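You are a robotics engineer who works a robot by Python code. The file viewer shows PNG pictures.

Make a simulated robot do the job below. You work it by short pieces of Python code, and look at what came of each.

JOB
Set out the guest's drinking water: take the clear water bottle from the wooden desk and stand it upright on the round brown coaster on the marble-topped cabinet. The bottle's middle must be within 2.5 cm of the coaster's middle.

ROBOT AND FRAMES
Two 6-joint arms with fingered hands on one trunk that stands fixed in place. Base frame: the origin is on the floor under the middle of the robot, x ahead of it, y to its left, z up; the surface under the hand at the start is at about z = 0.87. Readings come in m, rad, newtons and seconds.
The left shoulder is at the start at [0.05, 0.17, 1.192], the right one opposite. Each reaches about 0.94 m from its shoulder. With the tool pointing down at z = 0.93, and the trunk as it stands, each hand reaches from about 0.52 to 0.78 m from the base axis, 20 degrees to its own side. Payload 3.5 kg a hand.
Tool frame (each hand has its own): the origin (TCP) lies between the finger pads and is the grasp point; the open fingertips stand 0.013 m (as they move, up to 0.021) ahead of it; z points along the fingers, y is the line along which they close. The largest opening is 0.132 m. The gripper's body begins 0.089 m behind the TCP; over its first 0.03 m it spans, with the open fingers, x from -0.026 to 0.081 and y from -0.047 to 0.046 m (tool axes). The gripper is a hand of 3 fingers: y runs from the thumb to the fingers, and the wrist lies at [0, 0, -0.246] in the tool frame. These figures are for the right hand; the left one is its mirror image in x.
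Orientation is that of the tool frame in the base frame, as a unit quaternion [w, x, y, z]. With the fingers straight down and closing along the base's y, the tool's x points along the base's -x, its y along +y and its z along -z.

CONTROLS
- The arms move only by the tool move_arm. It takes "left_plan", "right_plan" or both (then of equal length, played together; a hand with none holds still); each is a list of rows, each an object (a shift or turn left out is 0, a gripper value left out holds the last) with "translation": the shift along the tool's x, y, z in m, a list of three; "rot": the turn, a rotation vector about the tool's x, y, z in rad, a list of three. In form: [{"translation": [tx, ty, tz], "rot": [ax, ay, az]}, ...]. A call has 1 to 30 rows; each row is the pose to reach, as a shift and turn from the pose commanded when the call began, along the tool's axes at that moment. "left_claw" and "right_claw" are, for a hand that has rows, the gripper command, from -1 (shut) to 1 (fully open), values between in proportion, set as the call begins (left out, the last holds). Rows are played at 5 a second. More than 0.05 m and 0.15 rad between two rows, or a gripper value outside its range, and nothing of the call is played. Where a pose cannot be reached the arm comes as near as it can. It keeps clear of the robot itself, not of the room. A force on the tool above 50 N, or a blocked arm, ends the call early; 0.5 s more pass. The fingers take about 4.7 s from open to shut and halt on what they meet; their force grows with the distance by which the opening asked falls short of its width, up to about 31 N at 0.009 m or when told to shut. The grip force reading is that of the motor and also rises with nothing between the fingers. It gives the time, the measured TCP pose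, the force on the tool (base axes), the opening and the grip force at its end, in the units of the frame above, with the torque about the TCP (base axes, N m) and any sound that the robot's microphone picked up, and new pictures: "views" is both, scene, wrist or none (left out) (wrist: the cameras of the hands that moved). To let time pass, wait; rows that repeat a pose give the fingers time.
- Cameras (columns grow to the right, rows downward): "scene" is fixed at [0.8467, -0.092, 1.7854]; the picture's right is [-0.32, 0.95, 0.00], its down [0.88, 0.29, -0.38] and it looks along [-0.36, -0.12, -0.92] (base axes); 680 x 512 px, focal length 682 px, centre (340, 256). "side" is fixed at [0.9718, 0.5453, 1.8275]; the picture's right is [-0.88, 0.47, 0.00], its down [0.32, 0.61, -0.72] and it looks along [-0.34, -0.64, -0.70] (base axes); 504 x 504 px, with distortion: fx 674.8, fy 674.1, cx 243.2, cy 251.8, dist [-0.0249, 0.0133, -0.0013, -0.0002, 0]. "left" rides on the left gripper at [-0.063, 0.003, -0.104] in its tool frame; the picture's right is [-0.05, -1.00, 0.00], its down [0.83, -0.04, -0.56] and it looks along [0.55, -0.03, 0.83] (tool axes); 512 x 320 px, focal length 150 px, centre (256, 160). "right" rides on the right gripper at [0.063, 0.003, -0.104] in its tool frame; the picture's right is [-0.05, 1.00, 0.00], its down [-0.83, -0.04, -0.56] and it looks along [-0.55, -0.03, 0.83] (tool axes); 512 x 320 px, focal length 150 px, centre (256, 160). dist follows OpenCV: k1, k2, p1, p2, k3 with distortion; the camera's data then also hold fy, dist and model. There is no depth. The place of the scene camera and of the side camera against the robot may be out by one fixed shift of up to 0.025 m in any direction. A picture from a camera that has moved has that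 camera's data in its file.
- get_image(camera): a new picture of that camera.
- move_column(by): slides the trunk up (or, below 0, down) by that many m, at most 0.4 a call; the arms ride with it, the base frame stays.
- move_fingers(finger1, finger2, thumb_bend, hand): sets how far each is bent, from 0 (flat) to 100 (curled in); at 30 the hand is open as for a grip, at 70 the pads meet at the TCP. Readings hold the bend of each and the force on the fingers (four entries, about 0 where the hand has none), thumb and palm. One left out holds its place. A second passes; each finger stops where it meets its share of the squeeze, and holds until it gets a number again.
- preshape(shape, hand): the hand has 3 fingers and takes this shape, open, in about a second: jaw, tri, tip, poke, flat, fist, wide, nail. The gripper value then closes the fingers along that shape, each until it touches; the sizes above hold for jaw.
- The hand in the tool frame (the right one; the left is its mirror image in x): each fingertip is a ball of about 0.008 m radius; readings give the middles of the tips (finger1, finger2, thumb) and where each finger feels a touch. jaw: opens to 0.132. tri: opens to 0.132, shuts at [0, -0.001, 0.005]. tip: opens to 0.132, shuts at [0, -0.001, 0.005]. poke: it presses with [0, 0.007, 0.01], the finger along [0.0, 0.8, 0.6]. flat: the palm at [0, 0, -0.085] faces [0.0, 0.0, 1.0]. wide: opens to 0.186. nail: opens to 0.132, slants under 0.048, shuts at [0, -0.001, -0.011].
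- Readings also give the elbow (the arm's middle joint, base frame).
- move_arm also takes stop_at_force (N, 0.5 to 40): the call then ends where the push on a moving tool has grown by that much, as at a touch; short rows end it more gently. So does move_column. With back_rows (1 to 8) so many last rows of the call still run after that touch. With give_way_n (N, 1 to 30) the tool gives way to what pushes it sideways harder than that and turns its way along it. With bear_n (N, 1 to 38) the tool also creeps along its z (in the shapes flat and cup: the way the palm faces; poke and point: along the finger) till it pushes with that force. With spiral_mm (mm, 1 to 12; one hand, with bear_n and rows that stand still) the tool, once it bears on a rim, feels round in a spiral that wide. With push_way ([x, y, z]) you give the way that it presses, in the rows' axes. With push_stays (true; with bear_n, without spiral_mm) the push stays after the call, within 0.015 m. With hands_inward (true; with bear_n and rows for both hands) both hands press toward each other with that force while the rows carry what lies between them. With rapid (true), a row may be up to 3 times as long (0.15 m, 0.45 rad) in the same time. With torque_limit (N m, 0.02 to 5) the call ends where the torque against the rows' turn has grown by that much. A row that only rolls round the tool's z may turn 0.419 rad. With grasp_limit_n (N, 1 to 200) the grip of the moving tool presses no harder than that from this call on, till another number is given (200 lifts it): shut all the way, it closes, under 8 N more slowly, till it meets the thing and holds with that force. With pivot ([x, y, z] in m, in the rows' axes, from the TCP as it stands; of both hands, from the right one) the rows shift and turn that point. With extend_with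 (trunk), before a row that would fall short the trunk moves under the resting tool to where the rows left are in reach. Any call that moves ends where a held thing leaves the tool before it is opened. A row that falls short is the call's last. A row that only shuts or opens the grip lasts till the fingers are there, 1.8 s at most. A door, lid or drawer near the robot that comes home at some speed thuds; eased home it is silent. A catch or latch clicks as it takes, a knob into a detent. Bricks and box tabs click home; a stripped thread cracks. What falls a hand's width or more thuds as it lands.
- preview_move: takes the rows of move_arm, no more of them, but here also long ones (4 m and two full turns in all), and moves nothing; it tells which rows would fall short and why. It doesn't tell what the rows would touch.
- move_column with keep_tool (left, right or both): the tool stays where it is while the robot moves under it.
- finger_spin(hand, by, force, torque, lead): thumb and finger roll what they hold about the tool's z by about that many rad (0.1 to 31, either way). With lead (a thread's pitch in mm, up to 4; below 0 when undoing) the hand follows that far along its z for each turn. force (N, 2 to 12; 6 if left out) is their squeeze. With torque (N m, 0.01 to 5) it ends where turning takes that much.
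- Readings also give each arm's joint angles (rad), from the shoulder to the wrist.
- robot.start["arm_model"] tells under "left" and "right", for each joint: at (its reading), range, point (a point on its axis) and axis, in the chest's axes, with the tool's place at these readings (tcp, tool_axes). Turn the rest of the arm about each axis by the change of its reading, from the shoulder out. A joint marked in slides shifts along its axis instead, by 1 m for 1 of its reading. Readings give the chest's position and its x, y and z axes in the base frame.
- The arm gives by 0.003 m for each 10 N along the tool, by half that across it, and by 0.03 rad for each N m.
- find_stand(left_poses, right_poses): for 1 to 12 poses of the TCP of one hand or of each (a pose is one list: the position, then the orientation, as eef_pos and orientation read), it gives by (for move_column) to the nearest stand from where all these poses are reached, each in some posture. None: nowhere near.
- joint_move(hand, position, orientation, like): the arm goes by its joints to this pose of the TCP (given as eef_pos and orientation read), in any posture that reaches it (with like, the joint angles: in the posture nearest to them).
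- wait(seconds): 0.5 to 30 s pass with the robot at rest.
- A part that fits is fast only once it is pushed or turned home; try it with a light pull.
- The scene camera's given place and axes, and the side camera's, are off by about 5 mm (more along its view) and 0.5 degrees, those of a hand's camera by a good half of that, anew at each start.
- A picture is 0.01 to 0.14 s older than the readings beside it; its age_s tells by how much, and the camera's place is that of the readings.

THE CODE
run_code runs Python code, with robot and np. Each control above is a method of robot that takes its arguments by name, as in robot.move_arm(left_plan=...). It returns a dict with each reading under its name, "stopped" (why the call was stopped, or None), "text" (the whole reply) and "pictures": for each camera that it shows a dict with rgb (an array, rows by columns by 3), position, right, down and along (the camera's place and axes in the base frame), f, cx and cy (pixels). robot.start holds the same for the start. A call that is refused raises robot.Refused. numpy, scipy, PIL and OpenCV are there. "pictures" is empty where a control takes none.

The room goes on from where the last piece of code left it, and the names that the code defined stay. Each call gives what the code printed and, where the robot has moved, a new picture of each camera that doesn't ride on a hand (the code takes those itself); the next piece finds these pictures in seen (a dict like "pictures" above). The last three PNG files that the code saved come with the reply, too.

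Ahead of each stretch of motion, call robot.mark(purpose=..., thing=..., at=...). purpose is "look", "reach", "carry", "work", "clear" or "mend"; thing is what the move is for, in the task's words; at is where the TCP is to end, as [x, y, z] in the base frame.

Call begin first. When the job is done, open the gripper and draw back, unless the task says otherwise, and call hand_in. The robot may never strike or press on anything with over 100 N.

Request:
begin()

```text
The code runs in /workdir/runs/start0.
clock: 0.0
left_eef_pos: [0.593, 0.0915, 1.19]
left_orientation: [0.0, 0.0, 1.0, 0.001]
left_contact_force: [0.4, -0.3, 0.5]
left_wrist_torque: [0.01, -0.04, 0.0]
left_finger_gap: 0.1317
left_finger_force: 0.0
left_shape: jaw
left_bend: [30.0, 30.0, 30.0]
left_finger forces: [0.0, 0.0, 0.0, 0.1, 0.0, 0.1]
left_fingertips: [[-0.0115, 0.0741, 0.0045], [0.012, 0.0735, 0.0054], [-0.0002, -0.0747, 0.0041]]
left_joint angles: [-0.145, 1.991, 0.0, 0.178, -0.002, -1.99, 1.716]
left_elbow: [0.5014, 0.1055, 1.397]
right_eef_pos: [0.5391, -0.3953, 1.1189]
right_orientation: [0.0, 0.0, 1.0, 0.001]
right_contact_force: [0.0, 0.3, -0.1]
right_wrist_torque: [0.0, -0.02, 0.02]
right_finger_gap: 0.1319
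right_finger_force: 0.0
right_shape: jaw
right_bend: [30.0, 30.0, 30.0]
right_finger forces: [0.0, 0.0, 0.1, 0.0, 0.0, 0.0]
right_fingertips: [[0.0126, 0.0743, 0.0041], [-0.0118, 0.0741, 0.0046], [0.0003, -0.0752, 0.0037]]
right_joint angles: [0.431, 1.885, 0.0, 0.145, 0.0, -1.883, -2.002]
right_elbow: [0.4561, -0.3551, 1.3397]
trunk travel left (down, up): [-0.677, 0.033]
chest position: [0.0011, -0.0, 1.1912]
chest axes: [[1.0, -0.0002, -0.001], [0.0002, 1.0, 0.0004], [0.001, -0.0004, 1.0]]
at 0 s; pictures: scene, side
```

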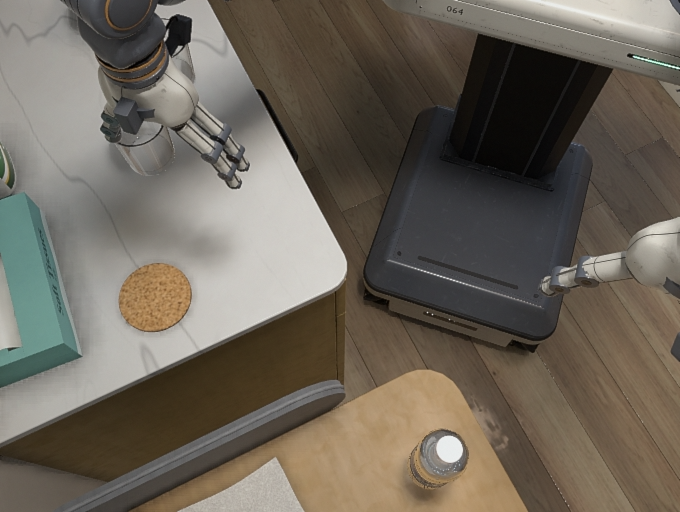

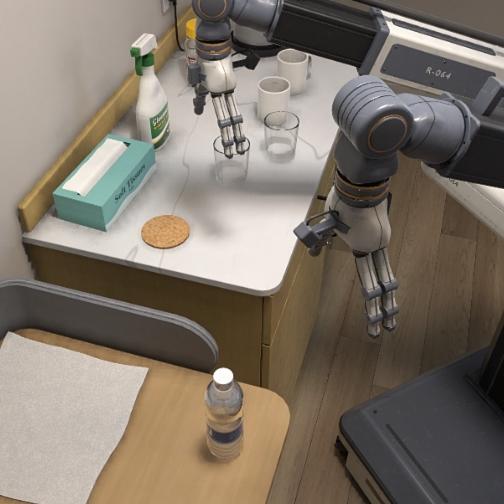

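```python
from PIL import Image
import cv2, json
P={}
for c in ['scene','side','left','right']:
    r=robot.get_image(camera=c)
    P[c]=r['pictures'][c]
    print(c,{k:v for k,v in P[c].items() if k!='rgb'})
    im=Image.fromarray(P[c]['rgb']); im.resize((im.width*2,im.height*2),Image.LANCZOS).save(f'{c}0.png')
print(json.dumps(robot.start['arm_model'],default=str))
print(robot.start.keys())
```

```text
scene {'position': array([ 0.8467, -0.092 ,  1.7854]), 'right': array([-0.3189,  0.9478,  0.    ]), 'down': array([ 0.8759,  0.2948, -0.3819]), 'along': array([-0.362 , -0.1218, -0.9242]), 'f': 681.8, 'cx': 340.0, 'cy': 256.0, 'age_s': 0.044}
side {'position': array([0.9718, 0.5453, 1.8275]), 'right': array([-0.8846,  0.4663,  0.    ]), 'down': array([ 0.3242,  0.615 , -0.7188]), 'along': array([-0.3352, -0.6359, -0.6952]), 'f': 674.8, 'cx': 243.2, 'cy': 251.8, 'fy': 674.1, 'dist': array([-0.0249,  0.0133, -0.0013, -0.0002,  0.    ]), 'model': 'radial', 'age_s': 0.015}
left {'position': array([0.6547, 0.0947, 1.2921]), 'right': array([ 0.0506, -0.9987, -0.0018]), 'down': array([-0.8295, -0.0431,  0.5569]), 'along': array([-0.5563, -0.0268, -0.8305]), 'f': 150.0, 'cx': 256.0, 'cy': 160.0, 'age_s': 0.047}
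right {'position': array([ 0.4754, -0.3924,  1.2242]), 'right': array([5.360e-02, 9.985e-01, 3.000e-04]), 'down': array([ 0.8302, -0.0448,  0.5557]), 'along': array([ 0.5549, -0.0295, -0.8314]), 'f': 150.0, 'cx': 256.0, 'cy': 160.0, 'age_s': 0.015}
{"left": {"at": [-0.14521, 1.99107, 0.0, 0.17855, -0.00157, -1.99055, 1.71514], "range": [[-1.8675, 1.8675], [0.66323, 2.40855], [0.0, 0.0], [0.0, 0.27925], [-2.86234, 2.86234], [-2.00713, 2.00713], [-3.00197, 3.00197]], "point": [[0.049, 0.1704, -0.1293], [0.0489, 0.1705, 0.0007], [0.3198, 0.1309, 0.1234], [0.499, 0.1047, 0.2045], [0.499, 0.1047, 0.2045], [0.5893, 0.0915, 0.2454], [0.5894, 0.0916, 0.1804]], "axis": [[-0.001, 0.0004, 1.0], [-0.1447, -0.9895, 0.0002], [0.0, 0.0, 0.0], [0.903, -0.1319, 0.4088], [-0.903, 0.1319, -0.4088], [-0.144, -0.9896, -0.0013], [-0.0017, -0.001, 1.0]], "slides": [false, false, false, true, false, false, false], "tcp": [0.5897, 0.0918, -0.0009], "tool_axes": [[-1.0, 0.0001, -0.0017], [0.0001, 1.0, 0.001], [0.0017, 0.001, -1.0]]}, "right": {"at": [0.43127, 1.8853, 0.0, 0.14486, -0.00035, -1.88408, -2.00207], "range": [[-1.8675, 1.8675], [0.66323, 2.40855], [0.0, 0.0], [0.0, 0.27925], [-2.86234, 2.86234], [-2.00713, 2.00713], [-3.00197, 3.00197]], "point": [[0.049, -0.1696, -0.1291], [0.0489, -0.1695, 0.0009], [0.3079, -0.2888, 0.0939], [0.4504, -0.3543, 0.1451], [0.4504, -0.3543, 0.1451], [0.5367, -0.3941, 0.1761], [0.5368, -0.3942, 0.1111]], "axis": [[0.001, -0.0004, -1.0], [-0.4181, -0.9084, -0.0001], [0.0, 0.0, 0.0], [0.8636, -0.3975, 0.3103], [0.8636, -0.3975, 0.3103], [-0.4182, -0.9084, 0.0003], [0.0019, -0.0012, -1.0]], "slides": [false, false, false, true, false, false, false], "tcp": [0.5372, -0.3944, -0.0702], "tool_axes": [[-1.0, 0.0002, -0.0019], [0.0002, 1.0, -0.0012], [0.0019, -0.0012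, -1.0]]}}
dict_keys(['stopped', 'text', 'clock', 'left_eef_pos', 'left_orientation', 'left_contact_force', 'left_wrist_torque', 'left_finger_gap', 'left_finger_force', 'left_shape', 'left_bend', 'left_finger forces', 'left_fingertips', 'left_joint angles', 'left_elbow', 'right_eef_pos', 'right_orientation', 'right_contact_force', 'right_wrist_torque', 'right_finger_gap', 'right_finger_force', 'right_shape', 'right_bend', 'right_finger forces', 'right_fingertips', 'right_joint angles', 'right_elbow', 'trunk travel left (down, up)', 'chest position', 'chest axes', 'pictures', 'arm_model'])
at 0 s; pictures: side0.png, left0.png, right0.png
```

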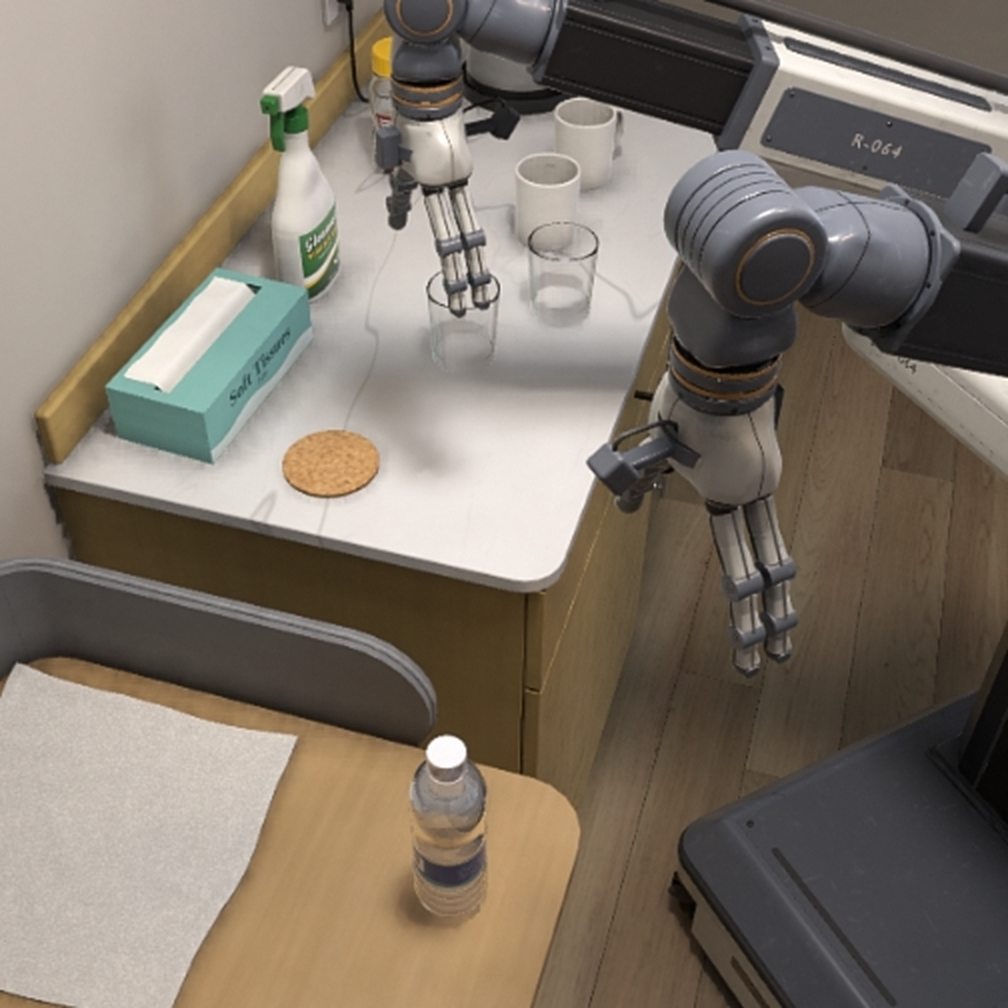

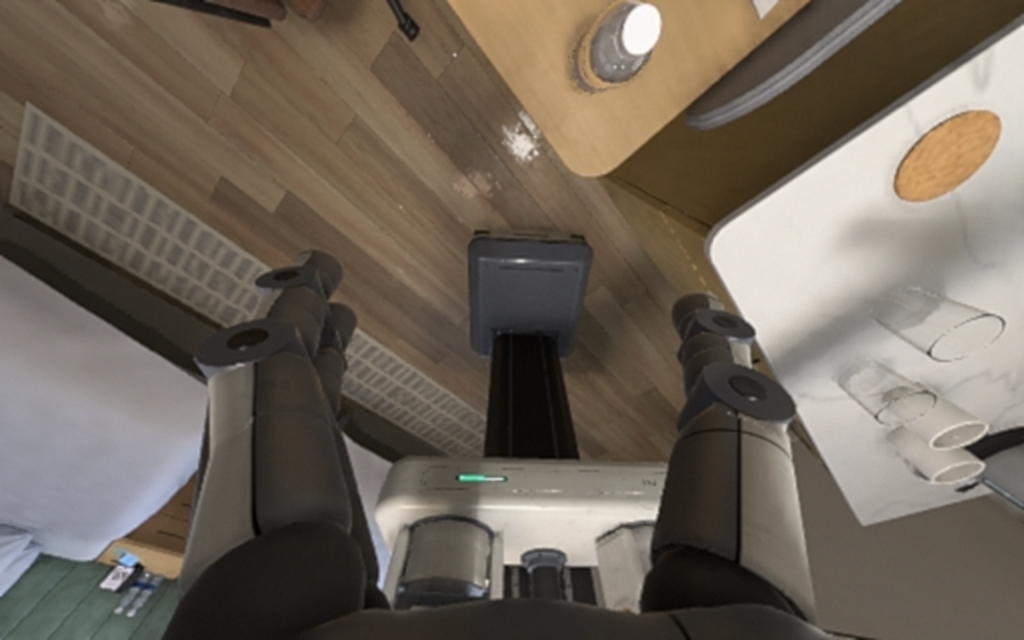

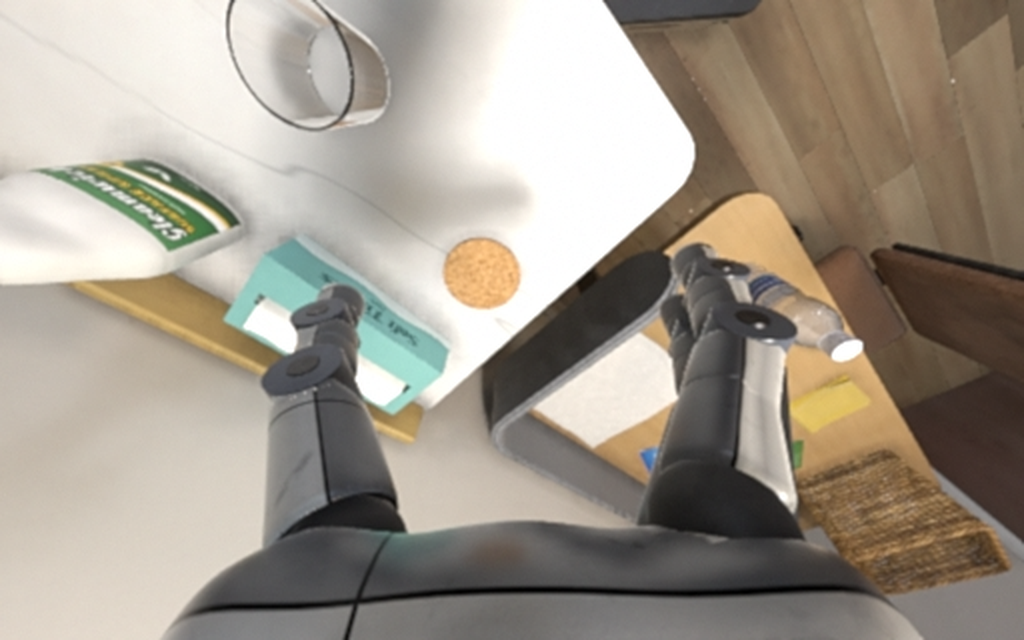

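```python
from PIL import ImageDraw
def crop(p,cx,cy,hw,hh=None,s=6,grid=10):
    hh=hh or hw
    x0,y0=int(cx-hw),int(cy-hh)
    im=Image.fromarray(p['rgb']).crop((x0,y0,x0+2*hw,y0+2*hh)).resize((2*hw*s,2*hh*s),Image.BICUBIC)
    d=ImageDraw.Draw(im)
    for x in range((x0//grid+1)*grid,x0+2*hw,grid):
        d.line([((x-x0)*s,0),((x-x0)*s,8)],fill='red'); d.text(((x-x0)*s+2,8),str(x),fill='red')
    for y in range((y0//grid+1)*grid,y0+2*hh,grid):
        d.line([(0,(y-y0)*s),(8,(y-y0)*s)],fill='red'); d.text((10,(y-y0)*s-4),str(y),fill='red')
    return im
def tile(ims,name,cols=2):
    w=max(i.width for i in ims);h=max(i.height for i in ims)
    rows=(len(ims)+cols-1)//cols
    o=Image.new('RGB',(w*cols,h*rows))
    for k,i in enumerate(ims): o.paste(i,((k%cols)*w,(k//cols)*h))
    o.save(name)
tile([crop(P['scene'],440,458,50),crop(P['side'],225,415,50),crop(P['left'],308,30,37,s=8),crop(P['right'],402,155,37,s=8)],'b.png')
tile([crop(P['scene'],155,297,50),crop(P['side'],165,232,50),crop(P['left'],474,78,37,s=8),crop(P['right'],241,136,37,s=8)],'c.png')
im=Image.fromarray(P['scene']['rgb']); im.resize((im.width*2,im.height*2),Image.LANCZOS).save('scene0.png')
```

```text
at 0 s; pictures: b.png, c.png, scene0.png
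```

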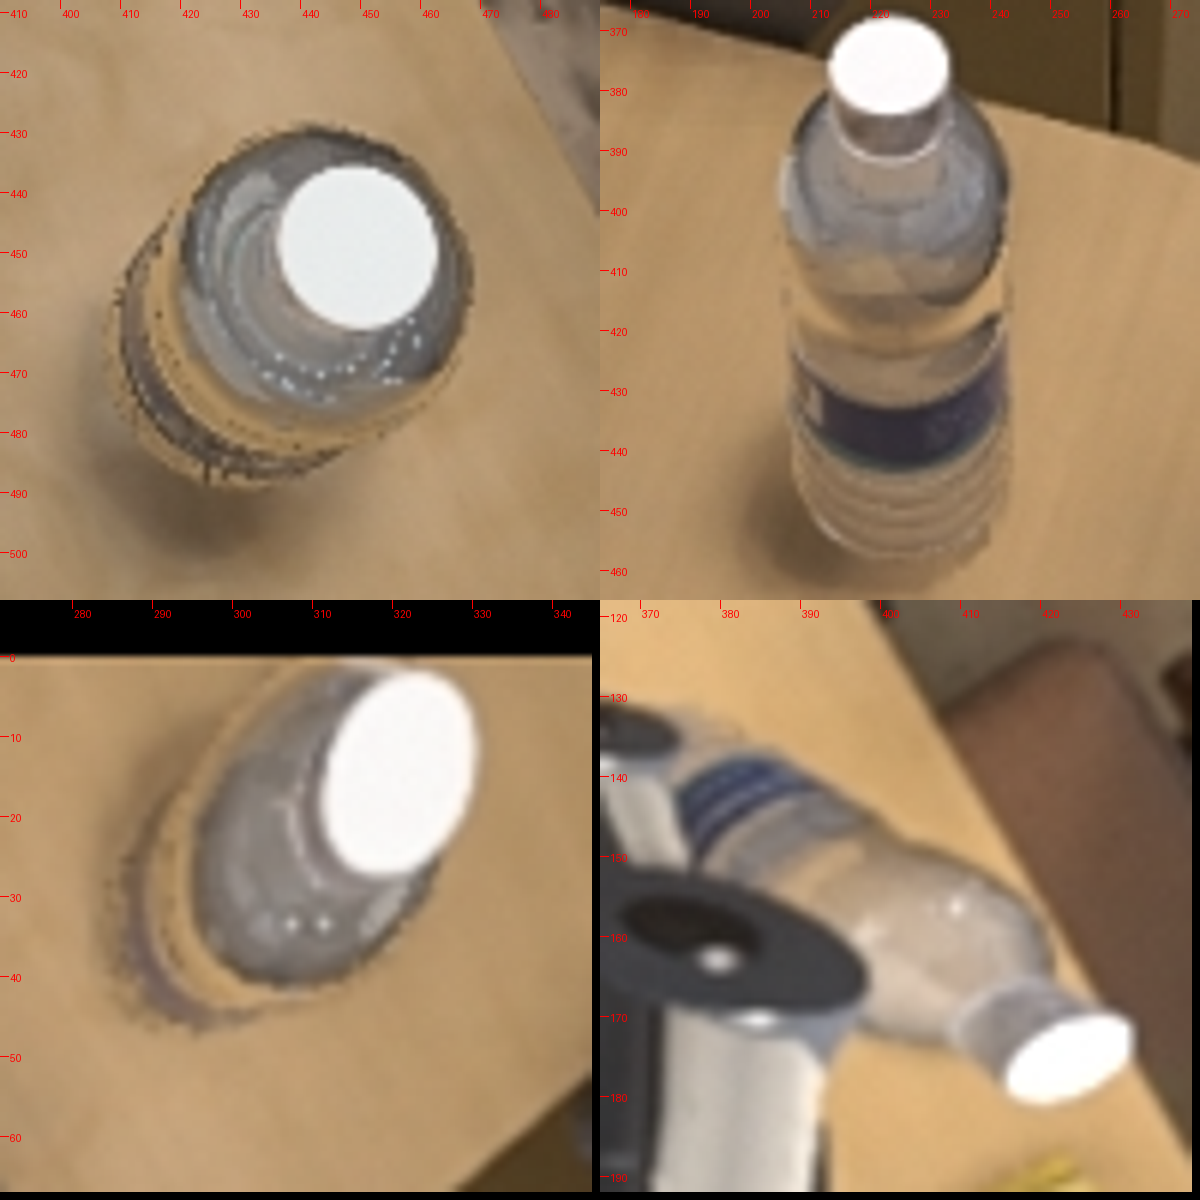

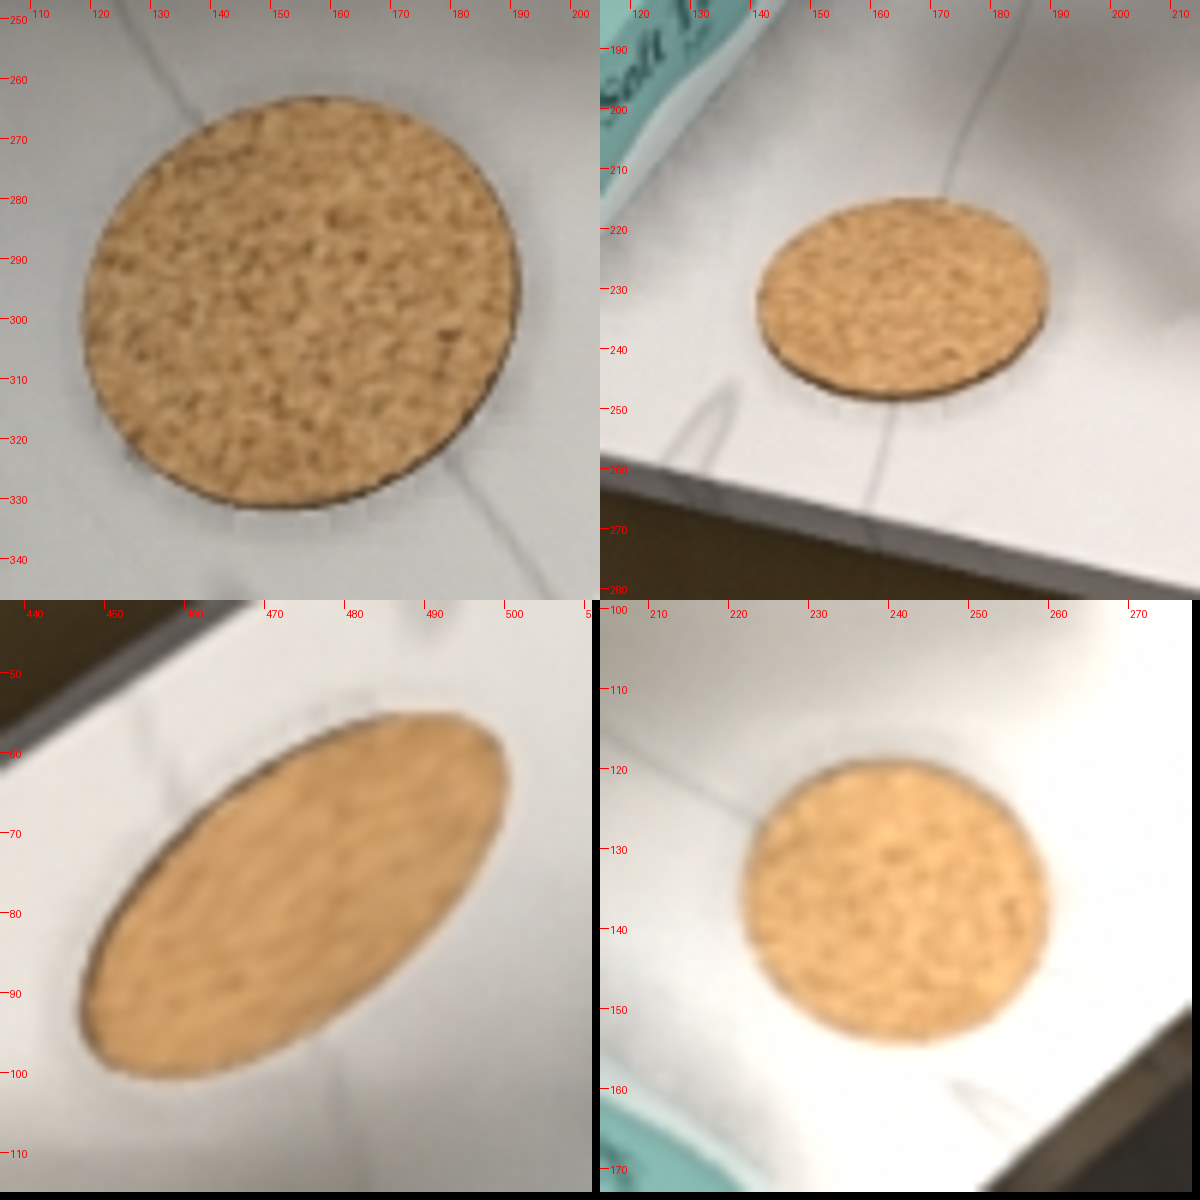

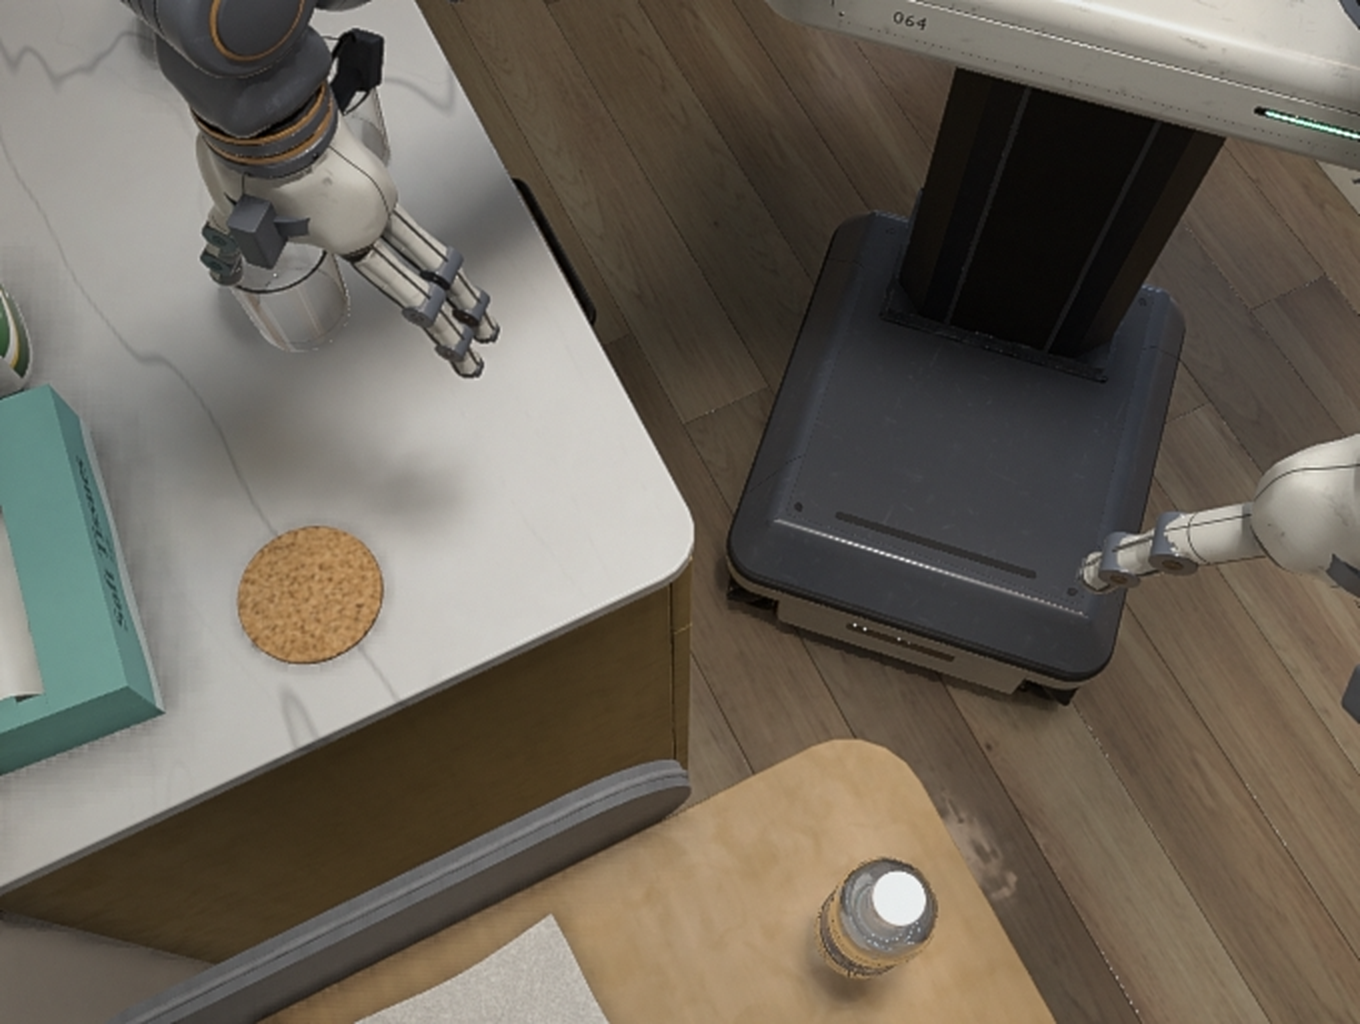

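```python
from scipy.optimize import least_squares
from scipy.spatial.transform import Rotation as Rot
def ray(p,u,v):
    x=(u-p['cx'])/p['f']; y=(v-p['cy'])/p.get('fy',p['f'])
    if 'dist' in p:
        q=cv2.undistortPoints(np.array([[[x,y]]],float),np.eye(3),np.array(p['dist']))[0,0]; x,y=q
    d=p['along']+x*p['right']+y*p['down']; return np.array(p['position']),d/np.linalg.norm(d)
def proj(p,X):
    d=np.atleast_2d(X)-p['position']
    x=d@p['right']/(d@p['along']); y=d@p['down']/(d@p['along'])
    if 'dist' in p:
        k1,k2,p1,p2,k3=p['dist']; r2=x*x+y*y; s=1+k1*r2+k2*r2*r2
        x,y=x*s+2*p1*x*y+p2*(r2+2*x*x), y*s+p1*(r2+2*y*y)+2*p2*x*y
    return np.squeeze(np.stack([x*p['f']+p['cx'],y*p.get('fy',p['f'])+p['cy']],-1))
def tri(obs):
    A=np.zeros((3,3));b=np.zeros(3);R=[]
    for p,uv in obs:
        o,d=ray(p,*uv); M=np.eye(3)-np.outer(d,d); A+=M;b+=M@o;R.append((o,M))
    X=np.linalg.solve(A,b)
    return X.round(4),[round(float(np.linalg.norm(M@(X-o))),4) for o,M in R]
def onz(p,uv,z):
    o,d=ray(p,*uv); return o+d*(z-o[2])/d[2]
pts={
'cap':dict(scene=(449.6,449.2),side=(223.2,375.7),left=(320.7,14.8),right=(423.5,175.2)),
'coaster':dict(scene=(155.1,297),side=(165.4,231.1),left=(473.8,78.3),right=(240.8,136.8)),
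'tissue_bot':dict(scene=(82,356.5),side=(106.5,231.8)),
'tissue_top':dict(scene=(63,343),side=(103.5,208),right=(221,185.5)),
'tissue_top2':dict(scene=(25,193),side=(152,144)),
'paper':dict(scene=(276,457),side=(149,367.5),left=(380,10),right=(320.5,166.5)),
}
for k,o in pts.items():
    print(k,'all',tri([(P[c],uv) for c,uv in o.items()]))
    print('   fixed',tri([(P[c],uv) for c,uv in o.items() if c in('scene','side')]))
    if 'left' in o and 'right' in o: print('   hands',tri([(P[c],uv) for c,uv in o.items() if c in('left','right')]))
S=robot.start
def Rq(q): return Rot.from_quat([q[1],q[2],q[3],q[0]]).as_matrix()
for h in ['left','right']:
    T=np.array(S[h+'_eef_pos'])+np.array(S[h+'_fingertips'])@Rq(S[h+'_orientation']).T
    print(h,T.round(4)); print(proj(P['scene'],T).round(1)); print(proj(P['side'],T).round(1))
tile([crop(P['scene'],235,170,30,s=10),crop(P['scene'],555,285,30,s=10),crop(P['side'],235,145,30,s=10),crop(P['side'],380,320,30,s=10)],'t.png')
```

```text
cap all (array([ 0.7165, -0.0092,  0.9595]), [0.0085, 0.0085, 0.0045, 0.0088])
   fixed (array([ 0.7176, -0.0031,  0.9818]), [0.0006, 0.0006])
   hands (array([ 0.7223, -0.0095,  0.9497]), [0.0006, 0.0006])
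coaster all (array([ 0.6358, -0.4382,  0.8825]), [0.0025, 0.0083, 0.0095, 0.0033])
   fixed (array([ 0.6383, -0.4286,  0.9023]), [0.0007, 0.0007])
   hands (array([ 0.6407, -0.4413,  0.8708]), [0.003, 0.003])
tissue_bot all (array([ 0.7444, -0.4873,  0.8981]), [0.0008, 0.0008])
   fixed (array([ 0.7444, -0.4873,  0.8981]), [0.0008, 0.0008])
tissue_top all (array([ 0.7389, -0.4979,  0.9457]), [0.0037, 0.0048, 0.0044])
   fixed (array([ 0.742 , -0.4906,  0.9582]), [0.0021, 0.0021])
tissue_top2 all (array([ 0.5775, -0.6279,  0.9738]), [0.0007, 0.0007])
   fixed (array([ 0.5775, -0.6279,  0.9738]), [0.0007, 0.0007])
paper all (array([ 0.776 , -0.196 ,  0.8123]), [0.0123, 0.0034, 0.0147, 0.0106])
   fixed (array([ 0.7748, -0.2111,  0.7874]), [0.0009, 0.0009])
   hands (array([ 0.7726, -0.1894,  0.8169]), [0.0111, 0.0111])
left [[0.6045 0.1656 1.1856]
 [0.581  0.165  1.1847]
 [0.5932 0.0168 1.1858]]
[[698.9 359.7]
 [701.1 335.6]
 [538.2 298.1]]
[[366.1 342. ]
 [381.6 335. ]
 [308.8 261.8]]
right [[ 0.5265 -0.321   1.1149]
 [ 0.5509 -0.3212  1.1144]
 [ 0.5388 -0.4705  1.115 ]]
[[237.4 173.9]
 [229.  192.4]
 [111.4 146.1]]
[[237.5 158.8]
 [225.2 162.8]
 [195.7 119.3]]
at 0 s; pictures: t.png
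```

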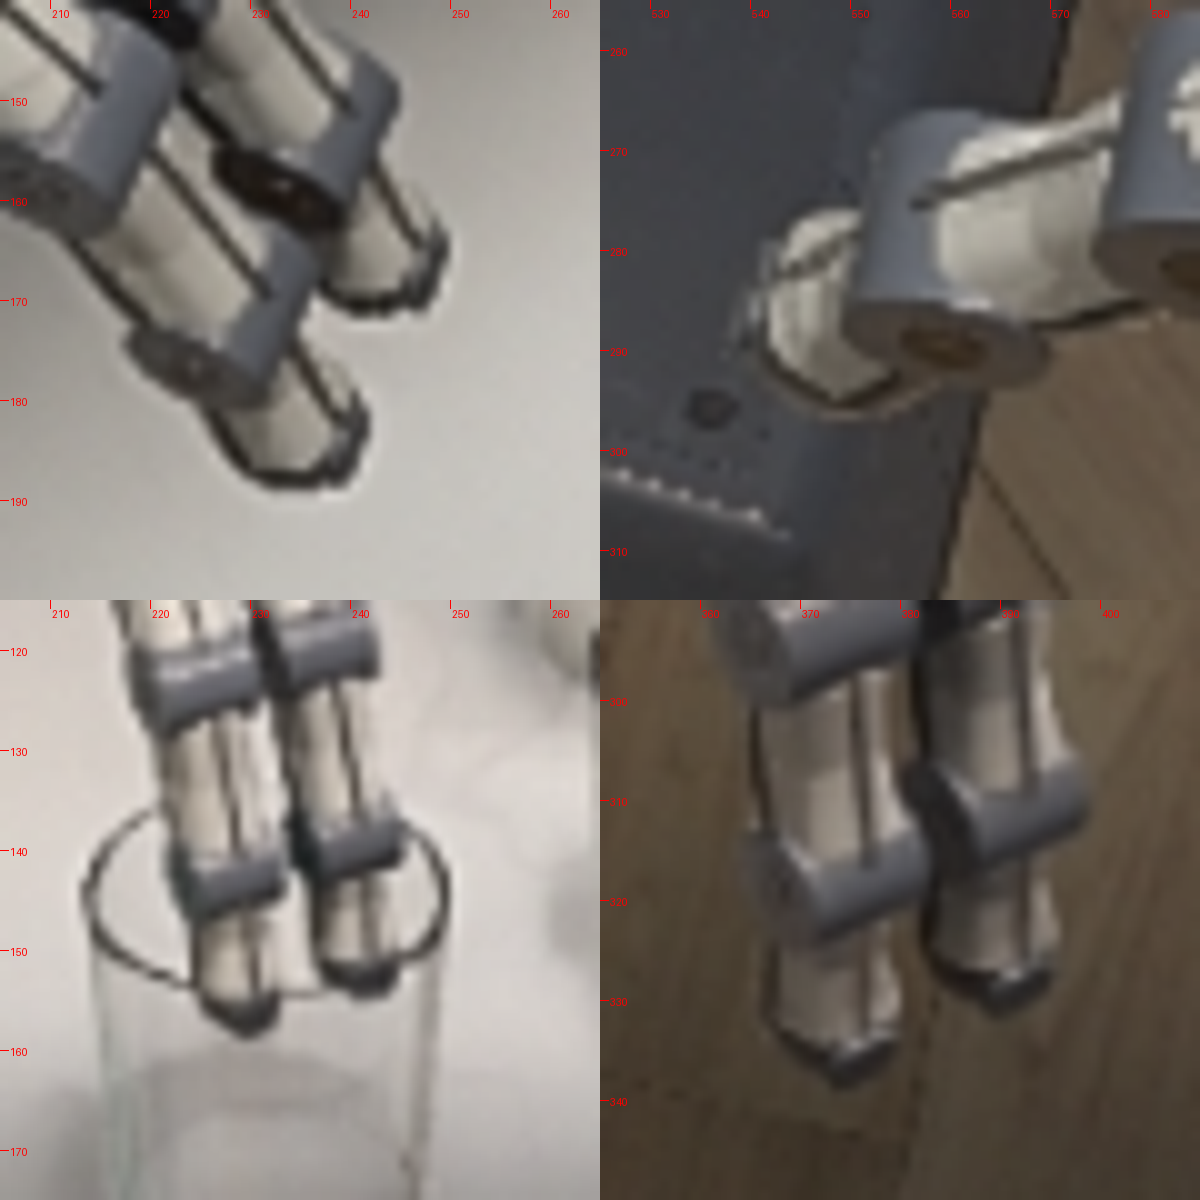

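```python
known=[('scene',[0.5265,-0.321,1.1149],(243,164.5)),('scene',[0.5509,-0.3212,1.1144],(234.7,182)),('scene',[0.5932,0.0168,1.1858],(547.5,286)),
('side',[0.5265,-0.321,1.1149],(241,150.5)),('side',[0.5509,-0.3212,1.1144],(229,154.3)),('side',[0.6045,0.1656,1.1856],(373.5,331.8)),('side',[0.581,0.165,1.1847],(389.3,324.7))]
cams=['scene','side','left','right']
use=['cap','coaster','tissue_bot','tissue_top','tissue_top2']
def adj(p,dx,dr):
    q=dict(p);R=Rot.from_rotvec(dr).as_matrix()
    q['position']=p['position']+dx
    for k in('right','down','along'): q[k]=R@p[k]
    return q
def unpack(x):
    sh=x[:3];C={}
    for i,c in enumerate(cams):
        C[c]=adj(P[c],x[3+6*i:6+6*i]+(sh if i<2 else 0),x[6+6*i:9+6*i])
    return C,x[27:].reshape(-1,3)
def res(x):
    C,X=unpack(x);r=list(x[:3]/0.015)
    for i in range(4):
        k=1 if i<2 else .55
        r+=list(x[3+6*i:6+6*i]/(0.004*k))+list(x[6+6*i:9+6*i]/(0.006*k))
    for c,Xk,uv in known: r+=list((proj(C[c],np.array(Xk))-uv)/1.0)
    for k,Xi in zip(use,X):
        for c,uv in pts[k].items(): r+=list((proj(C[c],Xi)-uv)/(0.6 if k in('cap','coaster') else 1.5))
    return np.array(r)
x0=np.r_[np.zeros(27),np.concatenate([tri([(P[c],uv) for c,uv in pts[k].items()])[0] for k in use])]
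sol=least_squares(res,x0);C,X=unpack(sol.x)
print(sol.cost,sol.x[:3].round(4));print(sol.x[3:27].reshape(4,6).round(4));print(dict(zip(use,X.round(4))))
cov=np.linalg.inv(sol.jac.T@sol.jac);print(np.sqrt(np.diag(cov))[27:33])
cap,coa=X[0],X[1]
for k,o in {'paper':dict(scene=(276,457),side=(149,367.5)),'deskcorner':dict(scene=(432,371),side=(286,401)),'cabcorner':dict(scene=(345,275),side=(274,289)),'divider_end':dict(scene=(343,390),side=(216,347))}.items():
    print(k,tri([(C[c],uv) for c,uv in o.items()]))
for z in np.arange(0.74,0.97,0.02): print(round(z,2),proj(C['side'],np.r_[cap[:2],z]).round(1),proj(C['scene'],np.r_[cap[:2],z]).round(1))
print('cap d',27/681.8*((cap-C['scene']['position'])@C['scene']['along']))
print('body d',37.5/674.8*((cap-[0,0,.08]-C['side']['position'])@C['side']['along']))
print('coaster d',48.5/674.8*((coa-C['side']['position'])@C['side']['along']))
```

```text
12.100957210490979 [ 0.011  -0.0006 -0.0123]
[[ 0.0003 -0.0006 -0.002  -0.0049  0.0052  0.001 ]
 [ 0.0005  0.0006  0.0011  0.0035  0.0014 -0.0007]
 [ 0.0015 -0.      0.0004  0.001  -0.0006 -0.004 ]
 [ 0.0005 -0.      0.0038  0.0012 -0.0027  0.0026]]
{'cap': array([ 0.7228, -0.0078,  0.9548]), 'coaster': array([ 0.6419, -0.4409,  0.8732]), 'tissue_bot': array([ 0.7498, -0.5014,  0.8678]), 'tissue_top': array([ 0.7492, -0.5013,  0.9339]), 'tissue_top2': array([ 0.5781, -0.6472,  0.9427])}
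[0.00109812 0.00103238 0.00198431 0.00126271 0.00195511 0.00276282]
paper (array([ 0.7803, -0.2195,  0.7569]), [0.0002, 0.0002])
deskcorner (array([ 0.5827, -0.04  ,  0.743 ]), [0.002, 0.002])
cabcorner (array([ 0.521 , -0.2014,  0.8646]), [0.0018, 0.0018])
divider_end (array([ 0.6699, -0.154 ,  0.8281]), [0.0025, 0.0025])
0.74 [225.6 447.6] [427.7 467.6]
0.76 [225.5 441.8] [429.3 466.2]
0.78 [225.3 435.8] [431.  464.7]
0.8 [225.1 429.6] [432.8 463.1]
0.82 [224.9 423.3] [434.6 461.5]
0.84 [224.7 416.8] [436.5 459.9]
0.86 [224.5 410.2] [438.5 458.1]
0.88 [224.3 403.4] [440.5 456.3]
0.9 [224.1 396.4] [442.7 454.4]
0.92 [223.9 389.3] [444.9 452.4]
0.94 [223.7 381.9] [447.3 450.4]
0.96 [223.4 374.4] [449.8 448.2]
cap d 0.03132885947336119
body d 0.060799313328217745
coaster d 0.10038094894723106
at 0 s; pictures: none, as the robot has not moved
```

```python
from scipy.spatial.transform import Slerp
# divider top edge: height at which both fixed views agree
for z in [0.83,0.85,0.87,0.89,0.91]:
    a,b=onz(C['scene'],(270,404),z),onz(C['scene'],(100,488),z)
    n=np.cross(b-a,[0,0,1]);n/=np.linalg.norm(n)
    print(z,a.round(3),b.round(3),[round(float((onz(C['side'],uv,z)-a)@n),4) for uv in[(150,305),(60,285)]])
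print('glass',tri([(C['side'],(231.7,144.5)),(C['right'],(145,27))]))
def Rtool(yaw,tilt):
    y,t=np.radians([yaw,tilt])
    z=np.array([np.cos(y)*np.cos(t),np.sin(y)*np.cos(t),-np.sin(t)]);yy=np.array([-np.sin(y),np.cos(y),0])
    return np.stack([np.cross(yy,z),yy,z],1)
M=S['arm_model']['right'];chest=np.array(S['chest position'])
def fk(q):
    R=np.eye(3);t=np.zeros(3);Ps=[]
    for i in range(7):
        a=np.array(M['axis'][i]);p=np.array(M['point'][i]);d=q[i]-M['at'][i]
        Ps.append(R@p+t+chest)
        if M['slides'][i]: t=t+R@a*d
        elif a.any():
            Ri=Rot.from_rotvec(a/np.linalg.norm(a)*d).as_matrix(); t=t+R@(p-Ri@p);R=R@Ri
    return R@np.array(M['tcp'])+t+chest,R@np.array(M['tool_axes']).T,Ps
def ik(p,R,q0):
    f=lambda q:np.r_[fk(q)[0]-p,0.3*Rot.from_matrix(fk(q)[1]@R.T).as_rotvec(),1e-4*(q-q0)]
    return least_squares(f,q0).x
def bez(ctrl,n):
    from math import comb
    ctrl=np.array(ctrl);k=len(ctrl)-1;u=np.linspace(0,1,400)
    B=sum(comb(k,i)*(u**i*(1-u)**(k-i))[:,None]*ctrl[i] for i in range(k+1))
    L=np.r_[0,np.cumsum(np.linalg.norm(np.diff(B,axis=0),axis=1))]
    t=np.arange(1,n+1)/n;s=0.5-0.5*np.cos(np.pi*t)
    return np.stack([np.interp(s*L[-1],L,B[:,j]) for j in range(3)],1),s
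def path(ctrl,R0,R1,n,s0=0,s1=1):
    ps,s=bez(ctrl,n);sl=Slerp([0,1],Rot.from_matrix([R0,R1]))
    return [(p,sl(np.clip((k-s0)/(s1-s0),0,1)).as_matrix()) for p,k in zip(ps,s)]
def rows(poses,frm):
    p0,R0=frm
    return [dict(translation=(R0.T@(p-p0)).tolist(),rot=Rot.from_matrix(R0.T@R).as_rotvec().tolist()) for p,R in poses]
cmd=(np.array(S['right_eef_pos']),Rq(S['right_orientation']))
Rg=Rtool(28,33);Rp=Rtool(-15,33)
zg=0.862
G=np.r_[cap[:2],zg]-0.006*Rg[:,2]
pre=G-0.085*Rg[:,2]
p1=path([cmd[0],cmd[0]+[0.0,0.15,-0.06],pre-0.10*Rg[:,2],pre],cmd[1],Rg,16,0,0.9)
p2=path([pre,G],Rg,Rg,6)
Pl=np.r_[coa[:2],zg+0.873-0.755]-0.006*Rp[:,2]
p3=path([G,G+[0,0,0.17],G+[0,-0.02,0.21],Pl+[0.03,0.12,0.06],Pl+[0,0,0.07],Pl+[0,0,0.03]],Rg,Rp,24,0.2,0.95)
q=np.array(S['right_joint angles']);thumbL=np.array([0.5932,0.0168,1.1858])
def segd(x,a,b):
    t=np.clip((x-a)@(b-a)/((b-a)@(b-a)),0,1);return np.linalg.norm(x-a-t*(b-a))
for p,R in p1+p2+p3:
    q=ik(p,R,q);_,_,Ps=fk(q)
    print(p.round(3),q.round(2),'wrist',Ps[5].round(3),'dL %.3f'%min(segd(thumbL,Ps[1],Ps[5]),segd(thumbL,Ps[5],p)),'camz %.3f'%(p+R@[0.085,0,-0.095])[2])
print(robot.preview_move(right_plan=rows(p1+p2,cmd))['text'])
```

```text
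0.83 [ 0.723 -0.243  0.83 ] [ 0.897 -0.415  0.83 ] [0.0337, 0.0298]
0.85 [ 0.726 -0.24   0.85 ] [ 0.896 -0.408  0.85 ] [0.0222, 0.0185]
0.87 [ 0.729 -0.237  0.87 ] [ 0.895 -0.402  0.87 ] [0.0108, 0.0071]
0.89 [ 0.732 -0.234  0.89 ] [ 0.894 -0.395  0.89 ] [-0.0007, -0.0043]
0.91 [ 0.734 -0.23   0.91 ] [ 0.893 -0.388  0.91 ] [-0.0122, -0.0157]
glass (array([ 0.4335, -0.541 ,  0.9592]), [0.0016, 0.0016])
[ 0.539 -0.391  1.117] [ 0.43  1.88 -0.    0.14  0.01 -1.87 -2.  ] wrist [ 0.537 -0.393  1.364] dL 0.412 camz 1.211
[ 0.539 -0.38   1.113] [ 0.42  1.88 -0.    0.13  0.03 -1.85 -2.  ] wrist [ 0.529 -0.383  1.359] dL 0.402 camz 1.204
[ 0.54  -0.361  1.105] [ 0.4   1.87 -0.    0.11  0.06 -1.8  -2.  ] wrist [ 0.517 -0.368  1.35 ] dL 0.385 camz 1.192
[ 0.541 -0.336  1.094] [ 0.38  1.86 -0.    0.09  0.1  -1.73 -2.  ] wrist [ 0.503 -0.348  1.337] dL 0.363 camz 1.174
[ 0.544 -0.306  1.08 ] [ 0.34  1.84 -0.    0.06  0.15 -1.64 -2.  ] wrist [ 0.486 -0.325  1.319] dL 0.337 camz 1.152
[ 0.548 -0.273  1.064] [ 0.3   1.8  -0.    0.03  0.2  -1.52 -2.01] wrist [ 0.469 -0.299  1.296] dL 0.310 camz 1.125
[ 0.555 -0.237  1.046] [ 0.25  1.75 -0.    0.    0.25 -1.38 -2.03] wrist [ 0.454 -0.273  1.268] dL 0.283 camz 1.095
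[ 0.563 -0.2    1.026] [ 0.2   1.68 -0.   -0.02  0.31 -1.21 -2.06] wrist [ 0.442 -0.247  1.235] dL 0.259 camz 1.062
[ 0.574 -0.164  1.005] [ 0.14  1.59 -0.   -0.03  0.38 -1.03 -2.12] wrist [ 0.434 -0.223  1.199] dL 0.241 camz 1.028
[ 0.587 -0.131  0.984] [ 0.08  1.49 -0.   -0.04  0.47 -0.85 -2.21] wrist [ 0.431 -0.202  1.162] dL 0.230 camz 0.994
[ 0.601 -0.102  0.965] [ 0.04  1.4  -0.   -0.03  0.6  -0.69 -2.35] wrist [ 0.433 -0.184  1.125] dL 0.226 camz 0.962
[ 0.616 -0.079  0.947] [ 0.    1.32 -0.   -0.02  0.77 -0.57 -2.53] wrist [ 0.439 -0.17   1.091] dL 0.228 camz 0.934
[ 0.631 -0.062  0.932] [-0.03  1.26 -0.   -0.    0.91 -0.5  -2.68] wrist [ 0.449 -0.159  1.066] dL 0.232 camz 0.912
[ 0.644 -0.051  0.921] [-0.05  1.25 -0.    0.01  0.91 -0.47 -2.67] wrist [ 0.461 -0.148  1.055] dL 0.231 camz 0.901
[ 0.652 -0.045  0.914] [-0.06  1.24 -0.    0.02  0.91 -0.45 -2.67] wrist [ 0.47  -0.142  1.048] dL 0.231 camz 0.894
[ 0.655 -0.044  0.912] [-0.07  1.24 -0.    0.03  0.91 -0.45 -2.67] wrist [ 0.473 -0.141  1.046] dL 0.231 camz 0.892
[ 0.66  -0.041  0.908] [-0.07  1.23 -0.    0.03  0.91 -0.44 -2.67] wrist [ 0.477 -0.138  1.043] dL 0.231 camz 0.889
[ 0.671 -0.035  0.9  ] [-0.09  1.23 -0.    0.05  0.92 -0.43 -2.67] wrist [ 0.489 -0.132  1.034] dL 0.231 camz 0.880
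[ 0.687 -0.027  0.888] [-0.1   1.21 -0.    0.07  0.92 -0.41 -2.67] wrist [ 0.504 -0.124  1.023] dL 0.231 camz 0.869
[ 0.703 -0.018  0.877] [-0.11  1.2  -0.    0.09  0.93 -0.39 -2.67] wrist [ 0.52  -0.115  1.011] dL 0.231 camz 0.857
[ 0.714 -0.012  0.868] [-0.12  1.2  -0.    0.1   0.93 -0.38 -2.67] wrist [ 0.532 -0.109  1.002] dL 0.231 camz 0.849
[ 0.718 -0.01   0.865] [-0.13  1.2  -0.    0.11  0.93 -0.38 -2.67] wrist [ 0.536 -0.107  0.999] dL 0.231 camz 0.846
[ 0.718 -0.01   0.868] [-0.13  1.2  -0.    0.11  0.92 -0.38 -2.66] wrist [ 0.536 -0.107  1.002] dL 0.229 camz 0.848
[ 0.718 -0.01   0.875] [-0.13  1.21 -0.    0.1   0.9  -0.39 -2.63] wrist [ 0.536 -0.107  1.009] dL 0.223 camz 0.855
[ 0.718 -0.01   0.887] [-0.13  1.23 -0.    0.1   0.86 -0.4  -2.59] wrist [ 0.536 -0.107  1.021] dL 0.214 camz 0.867
[ 0.718 -0.011  0.903] [-0.13  1.26 -0.    0.09  0.81 -0.42 -2.54] wrist [ 0.536 -0.108  1.037] dL 0.202 camz 0.884
[ 0.718 -0.012  0.924] [-0.12  1.3  -0.    0.09  0.76 -0.45 -2.48] wrist [ 0.536 -0.109  1.058] dL 0.187 camz 0.904
[ 0.718 -0.016  0.948] [-0.12  1.35 -0.    0.08  0.7  -0.49 -2.42] wrist [ 0.535 -0.113  1.082] dL 0.172 camz 0.928
[ 0.716 -0.025  0.974] [-0.1   1.4  -0.    0.07  0.67 -0.54 -2.38] wrist [ 0.534 -0.122  1.109] dL 0.160 camz 0.955
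[ 0.714 -0.042  1.   ] [-0.08  1.45 -0.    0.06  0.58 -0.56 -2.28] wrist [ 0.527 -0.13   1.134] dL 0.152 camz 0.980
[ 0.709 -0.069  1.02 ] [-0.05  1.49 -0.    0.05  0.51 -0.58 -2.2 ] wrist [ 0.518 -0.145  1.154] dL 0.157 camz 1.000
[ 0.704 -0.101  1.033] [-0.01  1.51 -0.    0.04  0.47 -0.6  -2.14] wrist [ 0.508 -0.165  1.167] dL 0.172 camz 1.013
[ 0.698 -0.136  1.041] [ 0.04  1.53 -0.    0.03  0.44 -0.6  -2.11] wrist [ 0.498 -0.188  1.175] dL 0.195 camz 1.021
[ 0.691 -0.172  1.045] [ 0.09  1.54 -0.    0.02  0.42 -0.61 -2.08] wrist [ 0.488 -0.211  1.18 ] dL 0.221 camz 1.026
[ 0.684 -0.208  1.048] [ 0.15  1.55 -0.    0.01  0.4  -0.61 -2.06] wrist [ 0.479 -0.234  1.182] dL 0.248 camz 1.028
[ 0.678 -0.244  1.049] [ 0.2   1.55 -0.    0.01  0.39 -0.61 -2.04] wrist [ 0.471 -0.256  1.183] dL 0.276 camz 1.029
[ 0.671 -0.278  1.048] [ 0.26  1.55 -0.    0.01  0.38 -0.6  -2.03] wrist [ 0.464 -0.278  1.182] dL 0.304 camz 1.029
[ 0.664 -0.311  1.047] [ 0.31  1.54 -0.    0.01  0.37 -0.6  -2.02] wrist [ 0.458 -0.298  1.181] dL 0.330 camz 1.027
[ 0.658 -0.341  1.045] [ 0.35  1.54 -0.    0.01  0.36 -0.59 -2.  ] wrist [ 0.453 -0.317  1.179] dL 0.353 camz 1.025
[ 0.653 -0.369  1.042] [ 0.39  1.53 -0.    0.01  0.35 -0.58 -1.99] wrist [ 0.449 -0.335  1.176] dL 0.374 camz 1.023
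[ 0.648 -0.392  1.039] [ 0.43  1.53 -0.    0.01  0.34 -0.57 -1.98] wrist [ 0.445 -0.35   1.173] dL 0.392 camz 1.019
[ 0.643 -0.412  1.035] [ 0.46  1.52 -0.    0.02  0.34 -0.56 -1.98] wrist [ 0.443 -0.362  1.169] dL 0.406 camz 1.015
[ 0.64  -0.427  1.029] [ 0.48  1.5  -0.    0.02  0.36 -0.55 -2.  ] wrist [ 0.44  -0.374  1.163] dL 0.417 camz 1.010
[ 0.638 -0.436  1.022] [ 0.5   1.49 -0.    0.02  0.4  -0.54 -2.05] wrist [ 0.438 -0.383  1.156] dL 0.426 camz 1.003
[ 0.637 -0.439  1.016] [ 0.51  1.48 -0.    0.03  0.42 -0.53 -2.07] wrist [ 0.438 -0.386  1.15 ] dL 0.429 camz 0.996
[ 0.637 -0.44   1.013] [ 0.51  1.47 -0.    0.03  0.42 -0.53 -2.08] wrist [ 0.437 -0.386  1.147] dL 0.429 camz 0.994
right hand would fall short: row 8, 9, 10, 11, 12, 13, 14, 15, 16, 17 (row 8: joint 3 at its end (1 is at the shoulder); short by 0.042 m and 0.122 rad; another posture of the arm reaches the last pose; with extend_with the robot looks for a place from which the rows are in reach)
right fingertips at the last pose, as now bent (base frame): [[0.681, 0.054, 0.853], [0.693, 0.06, 0.873], [0.756, -0.075, 0.864]]
at 0 s; pictures: scene, side
```

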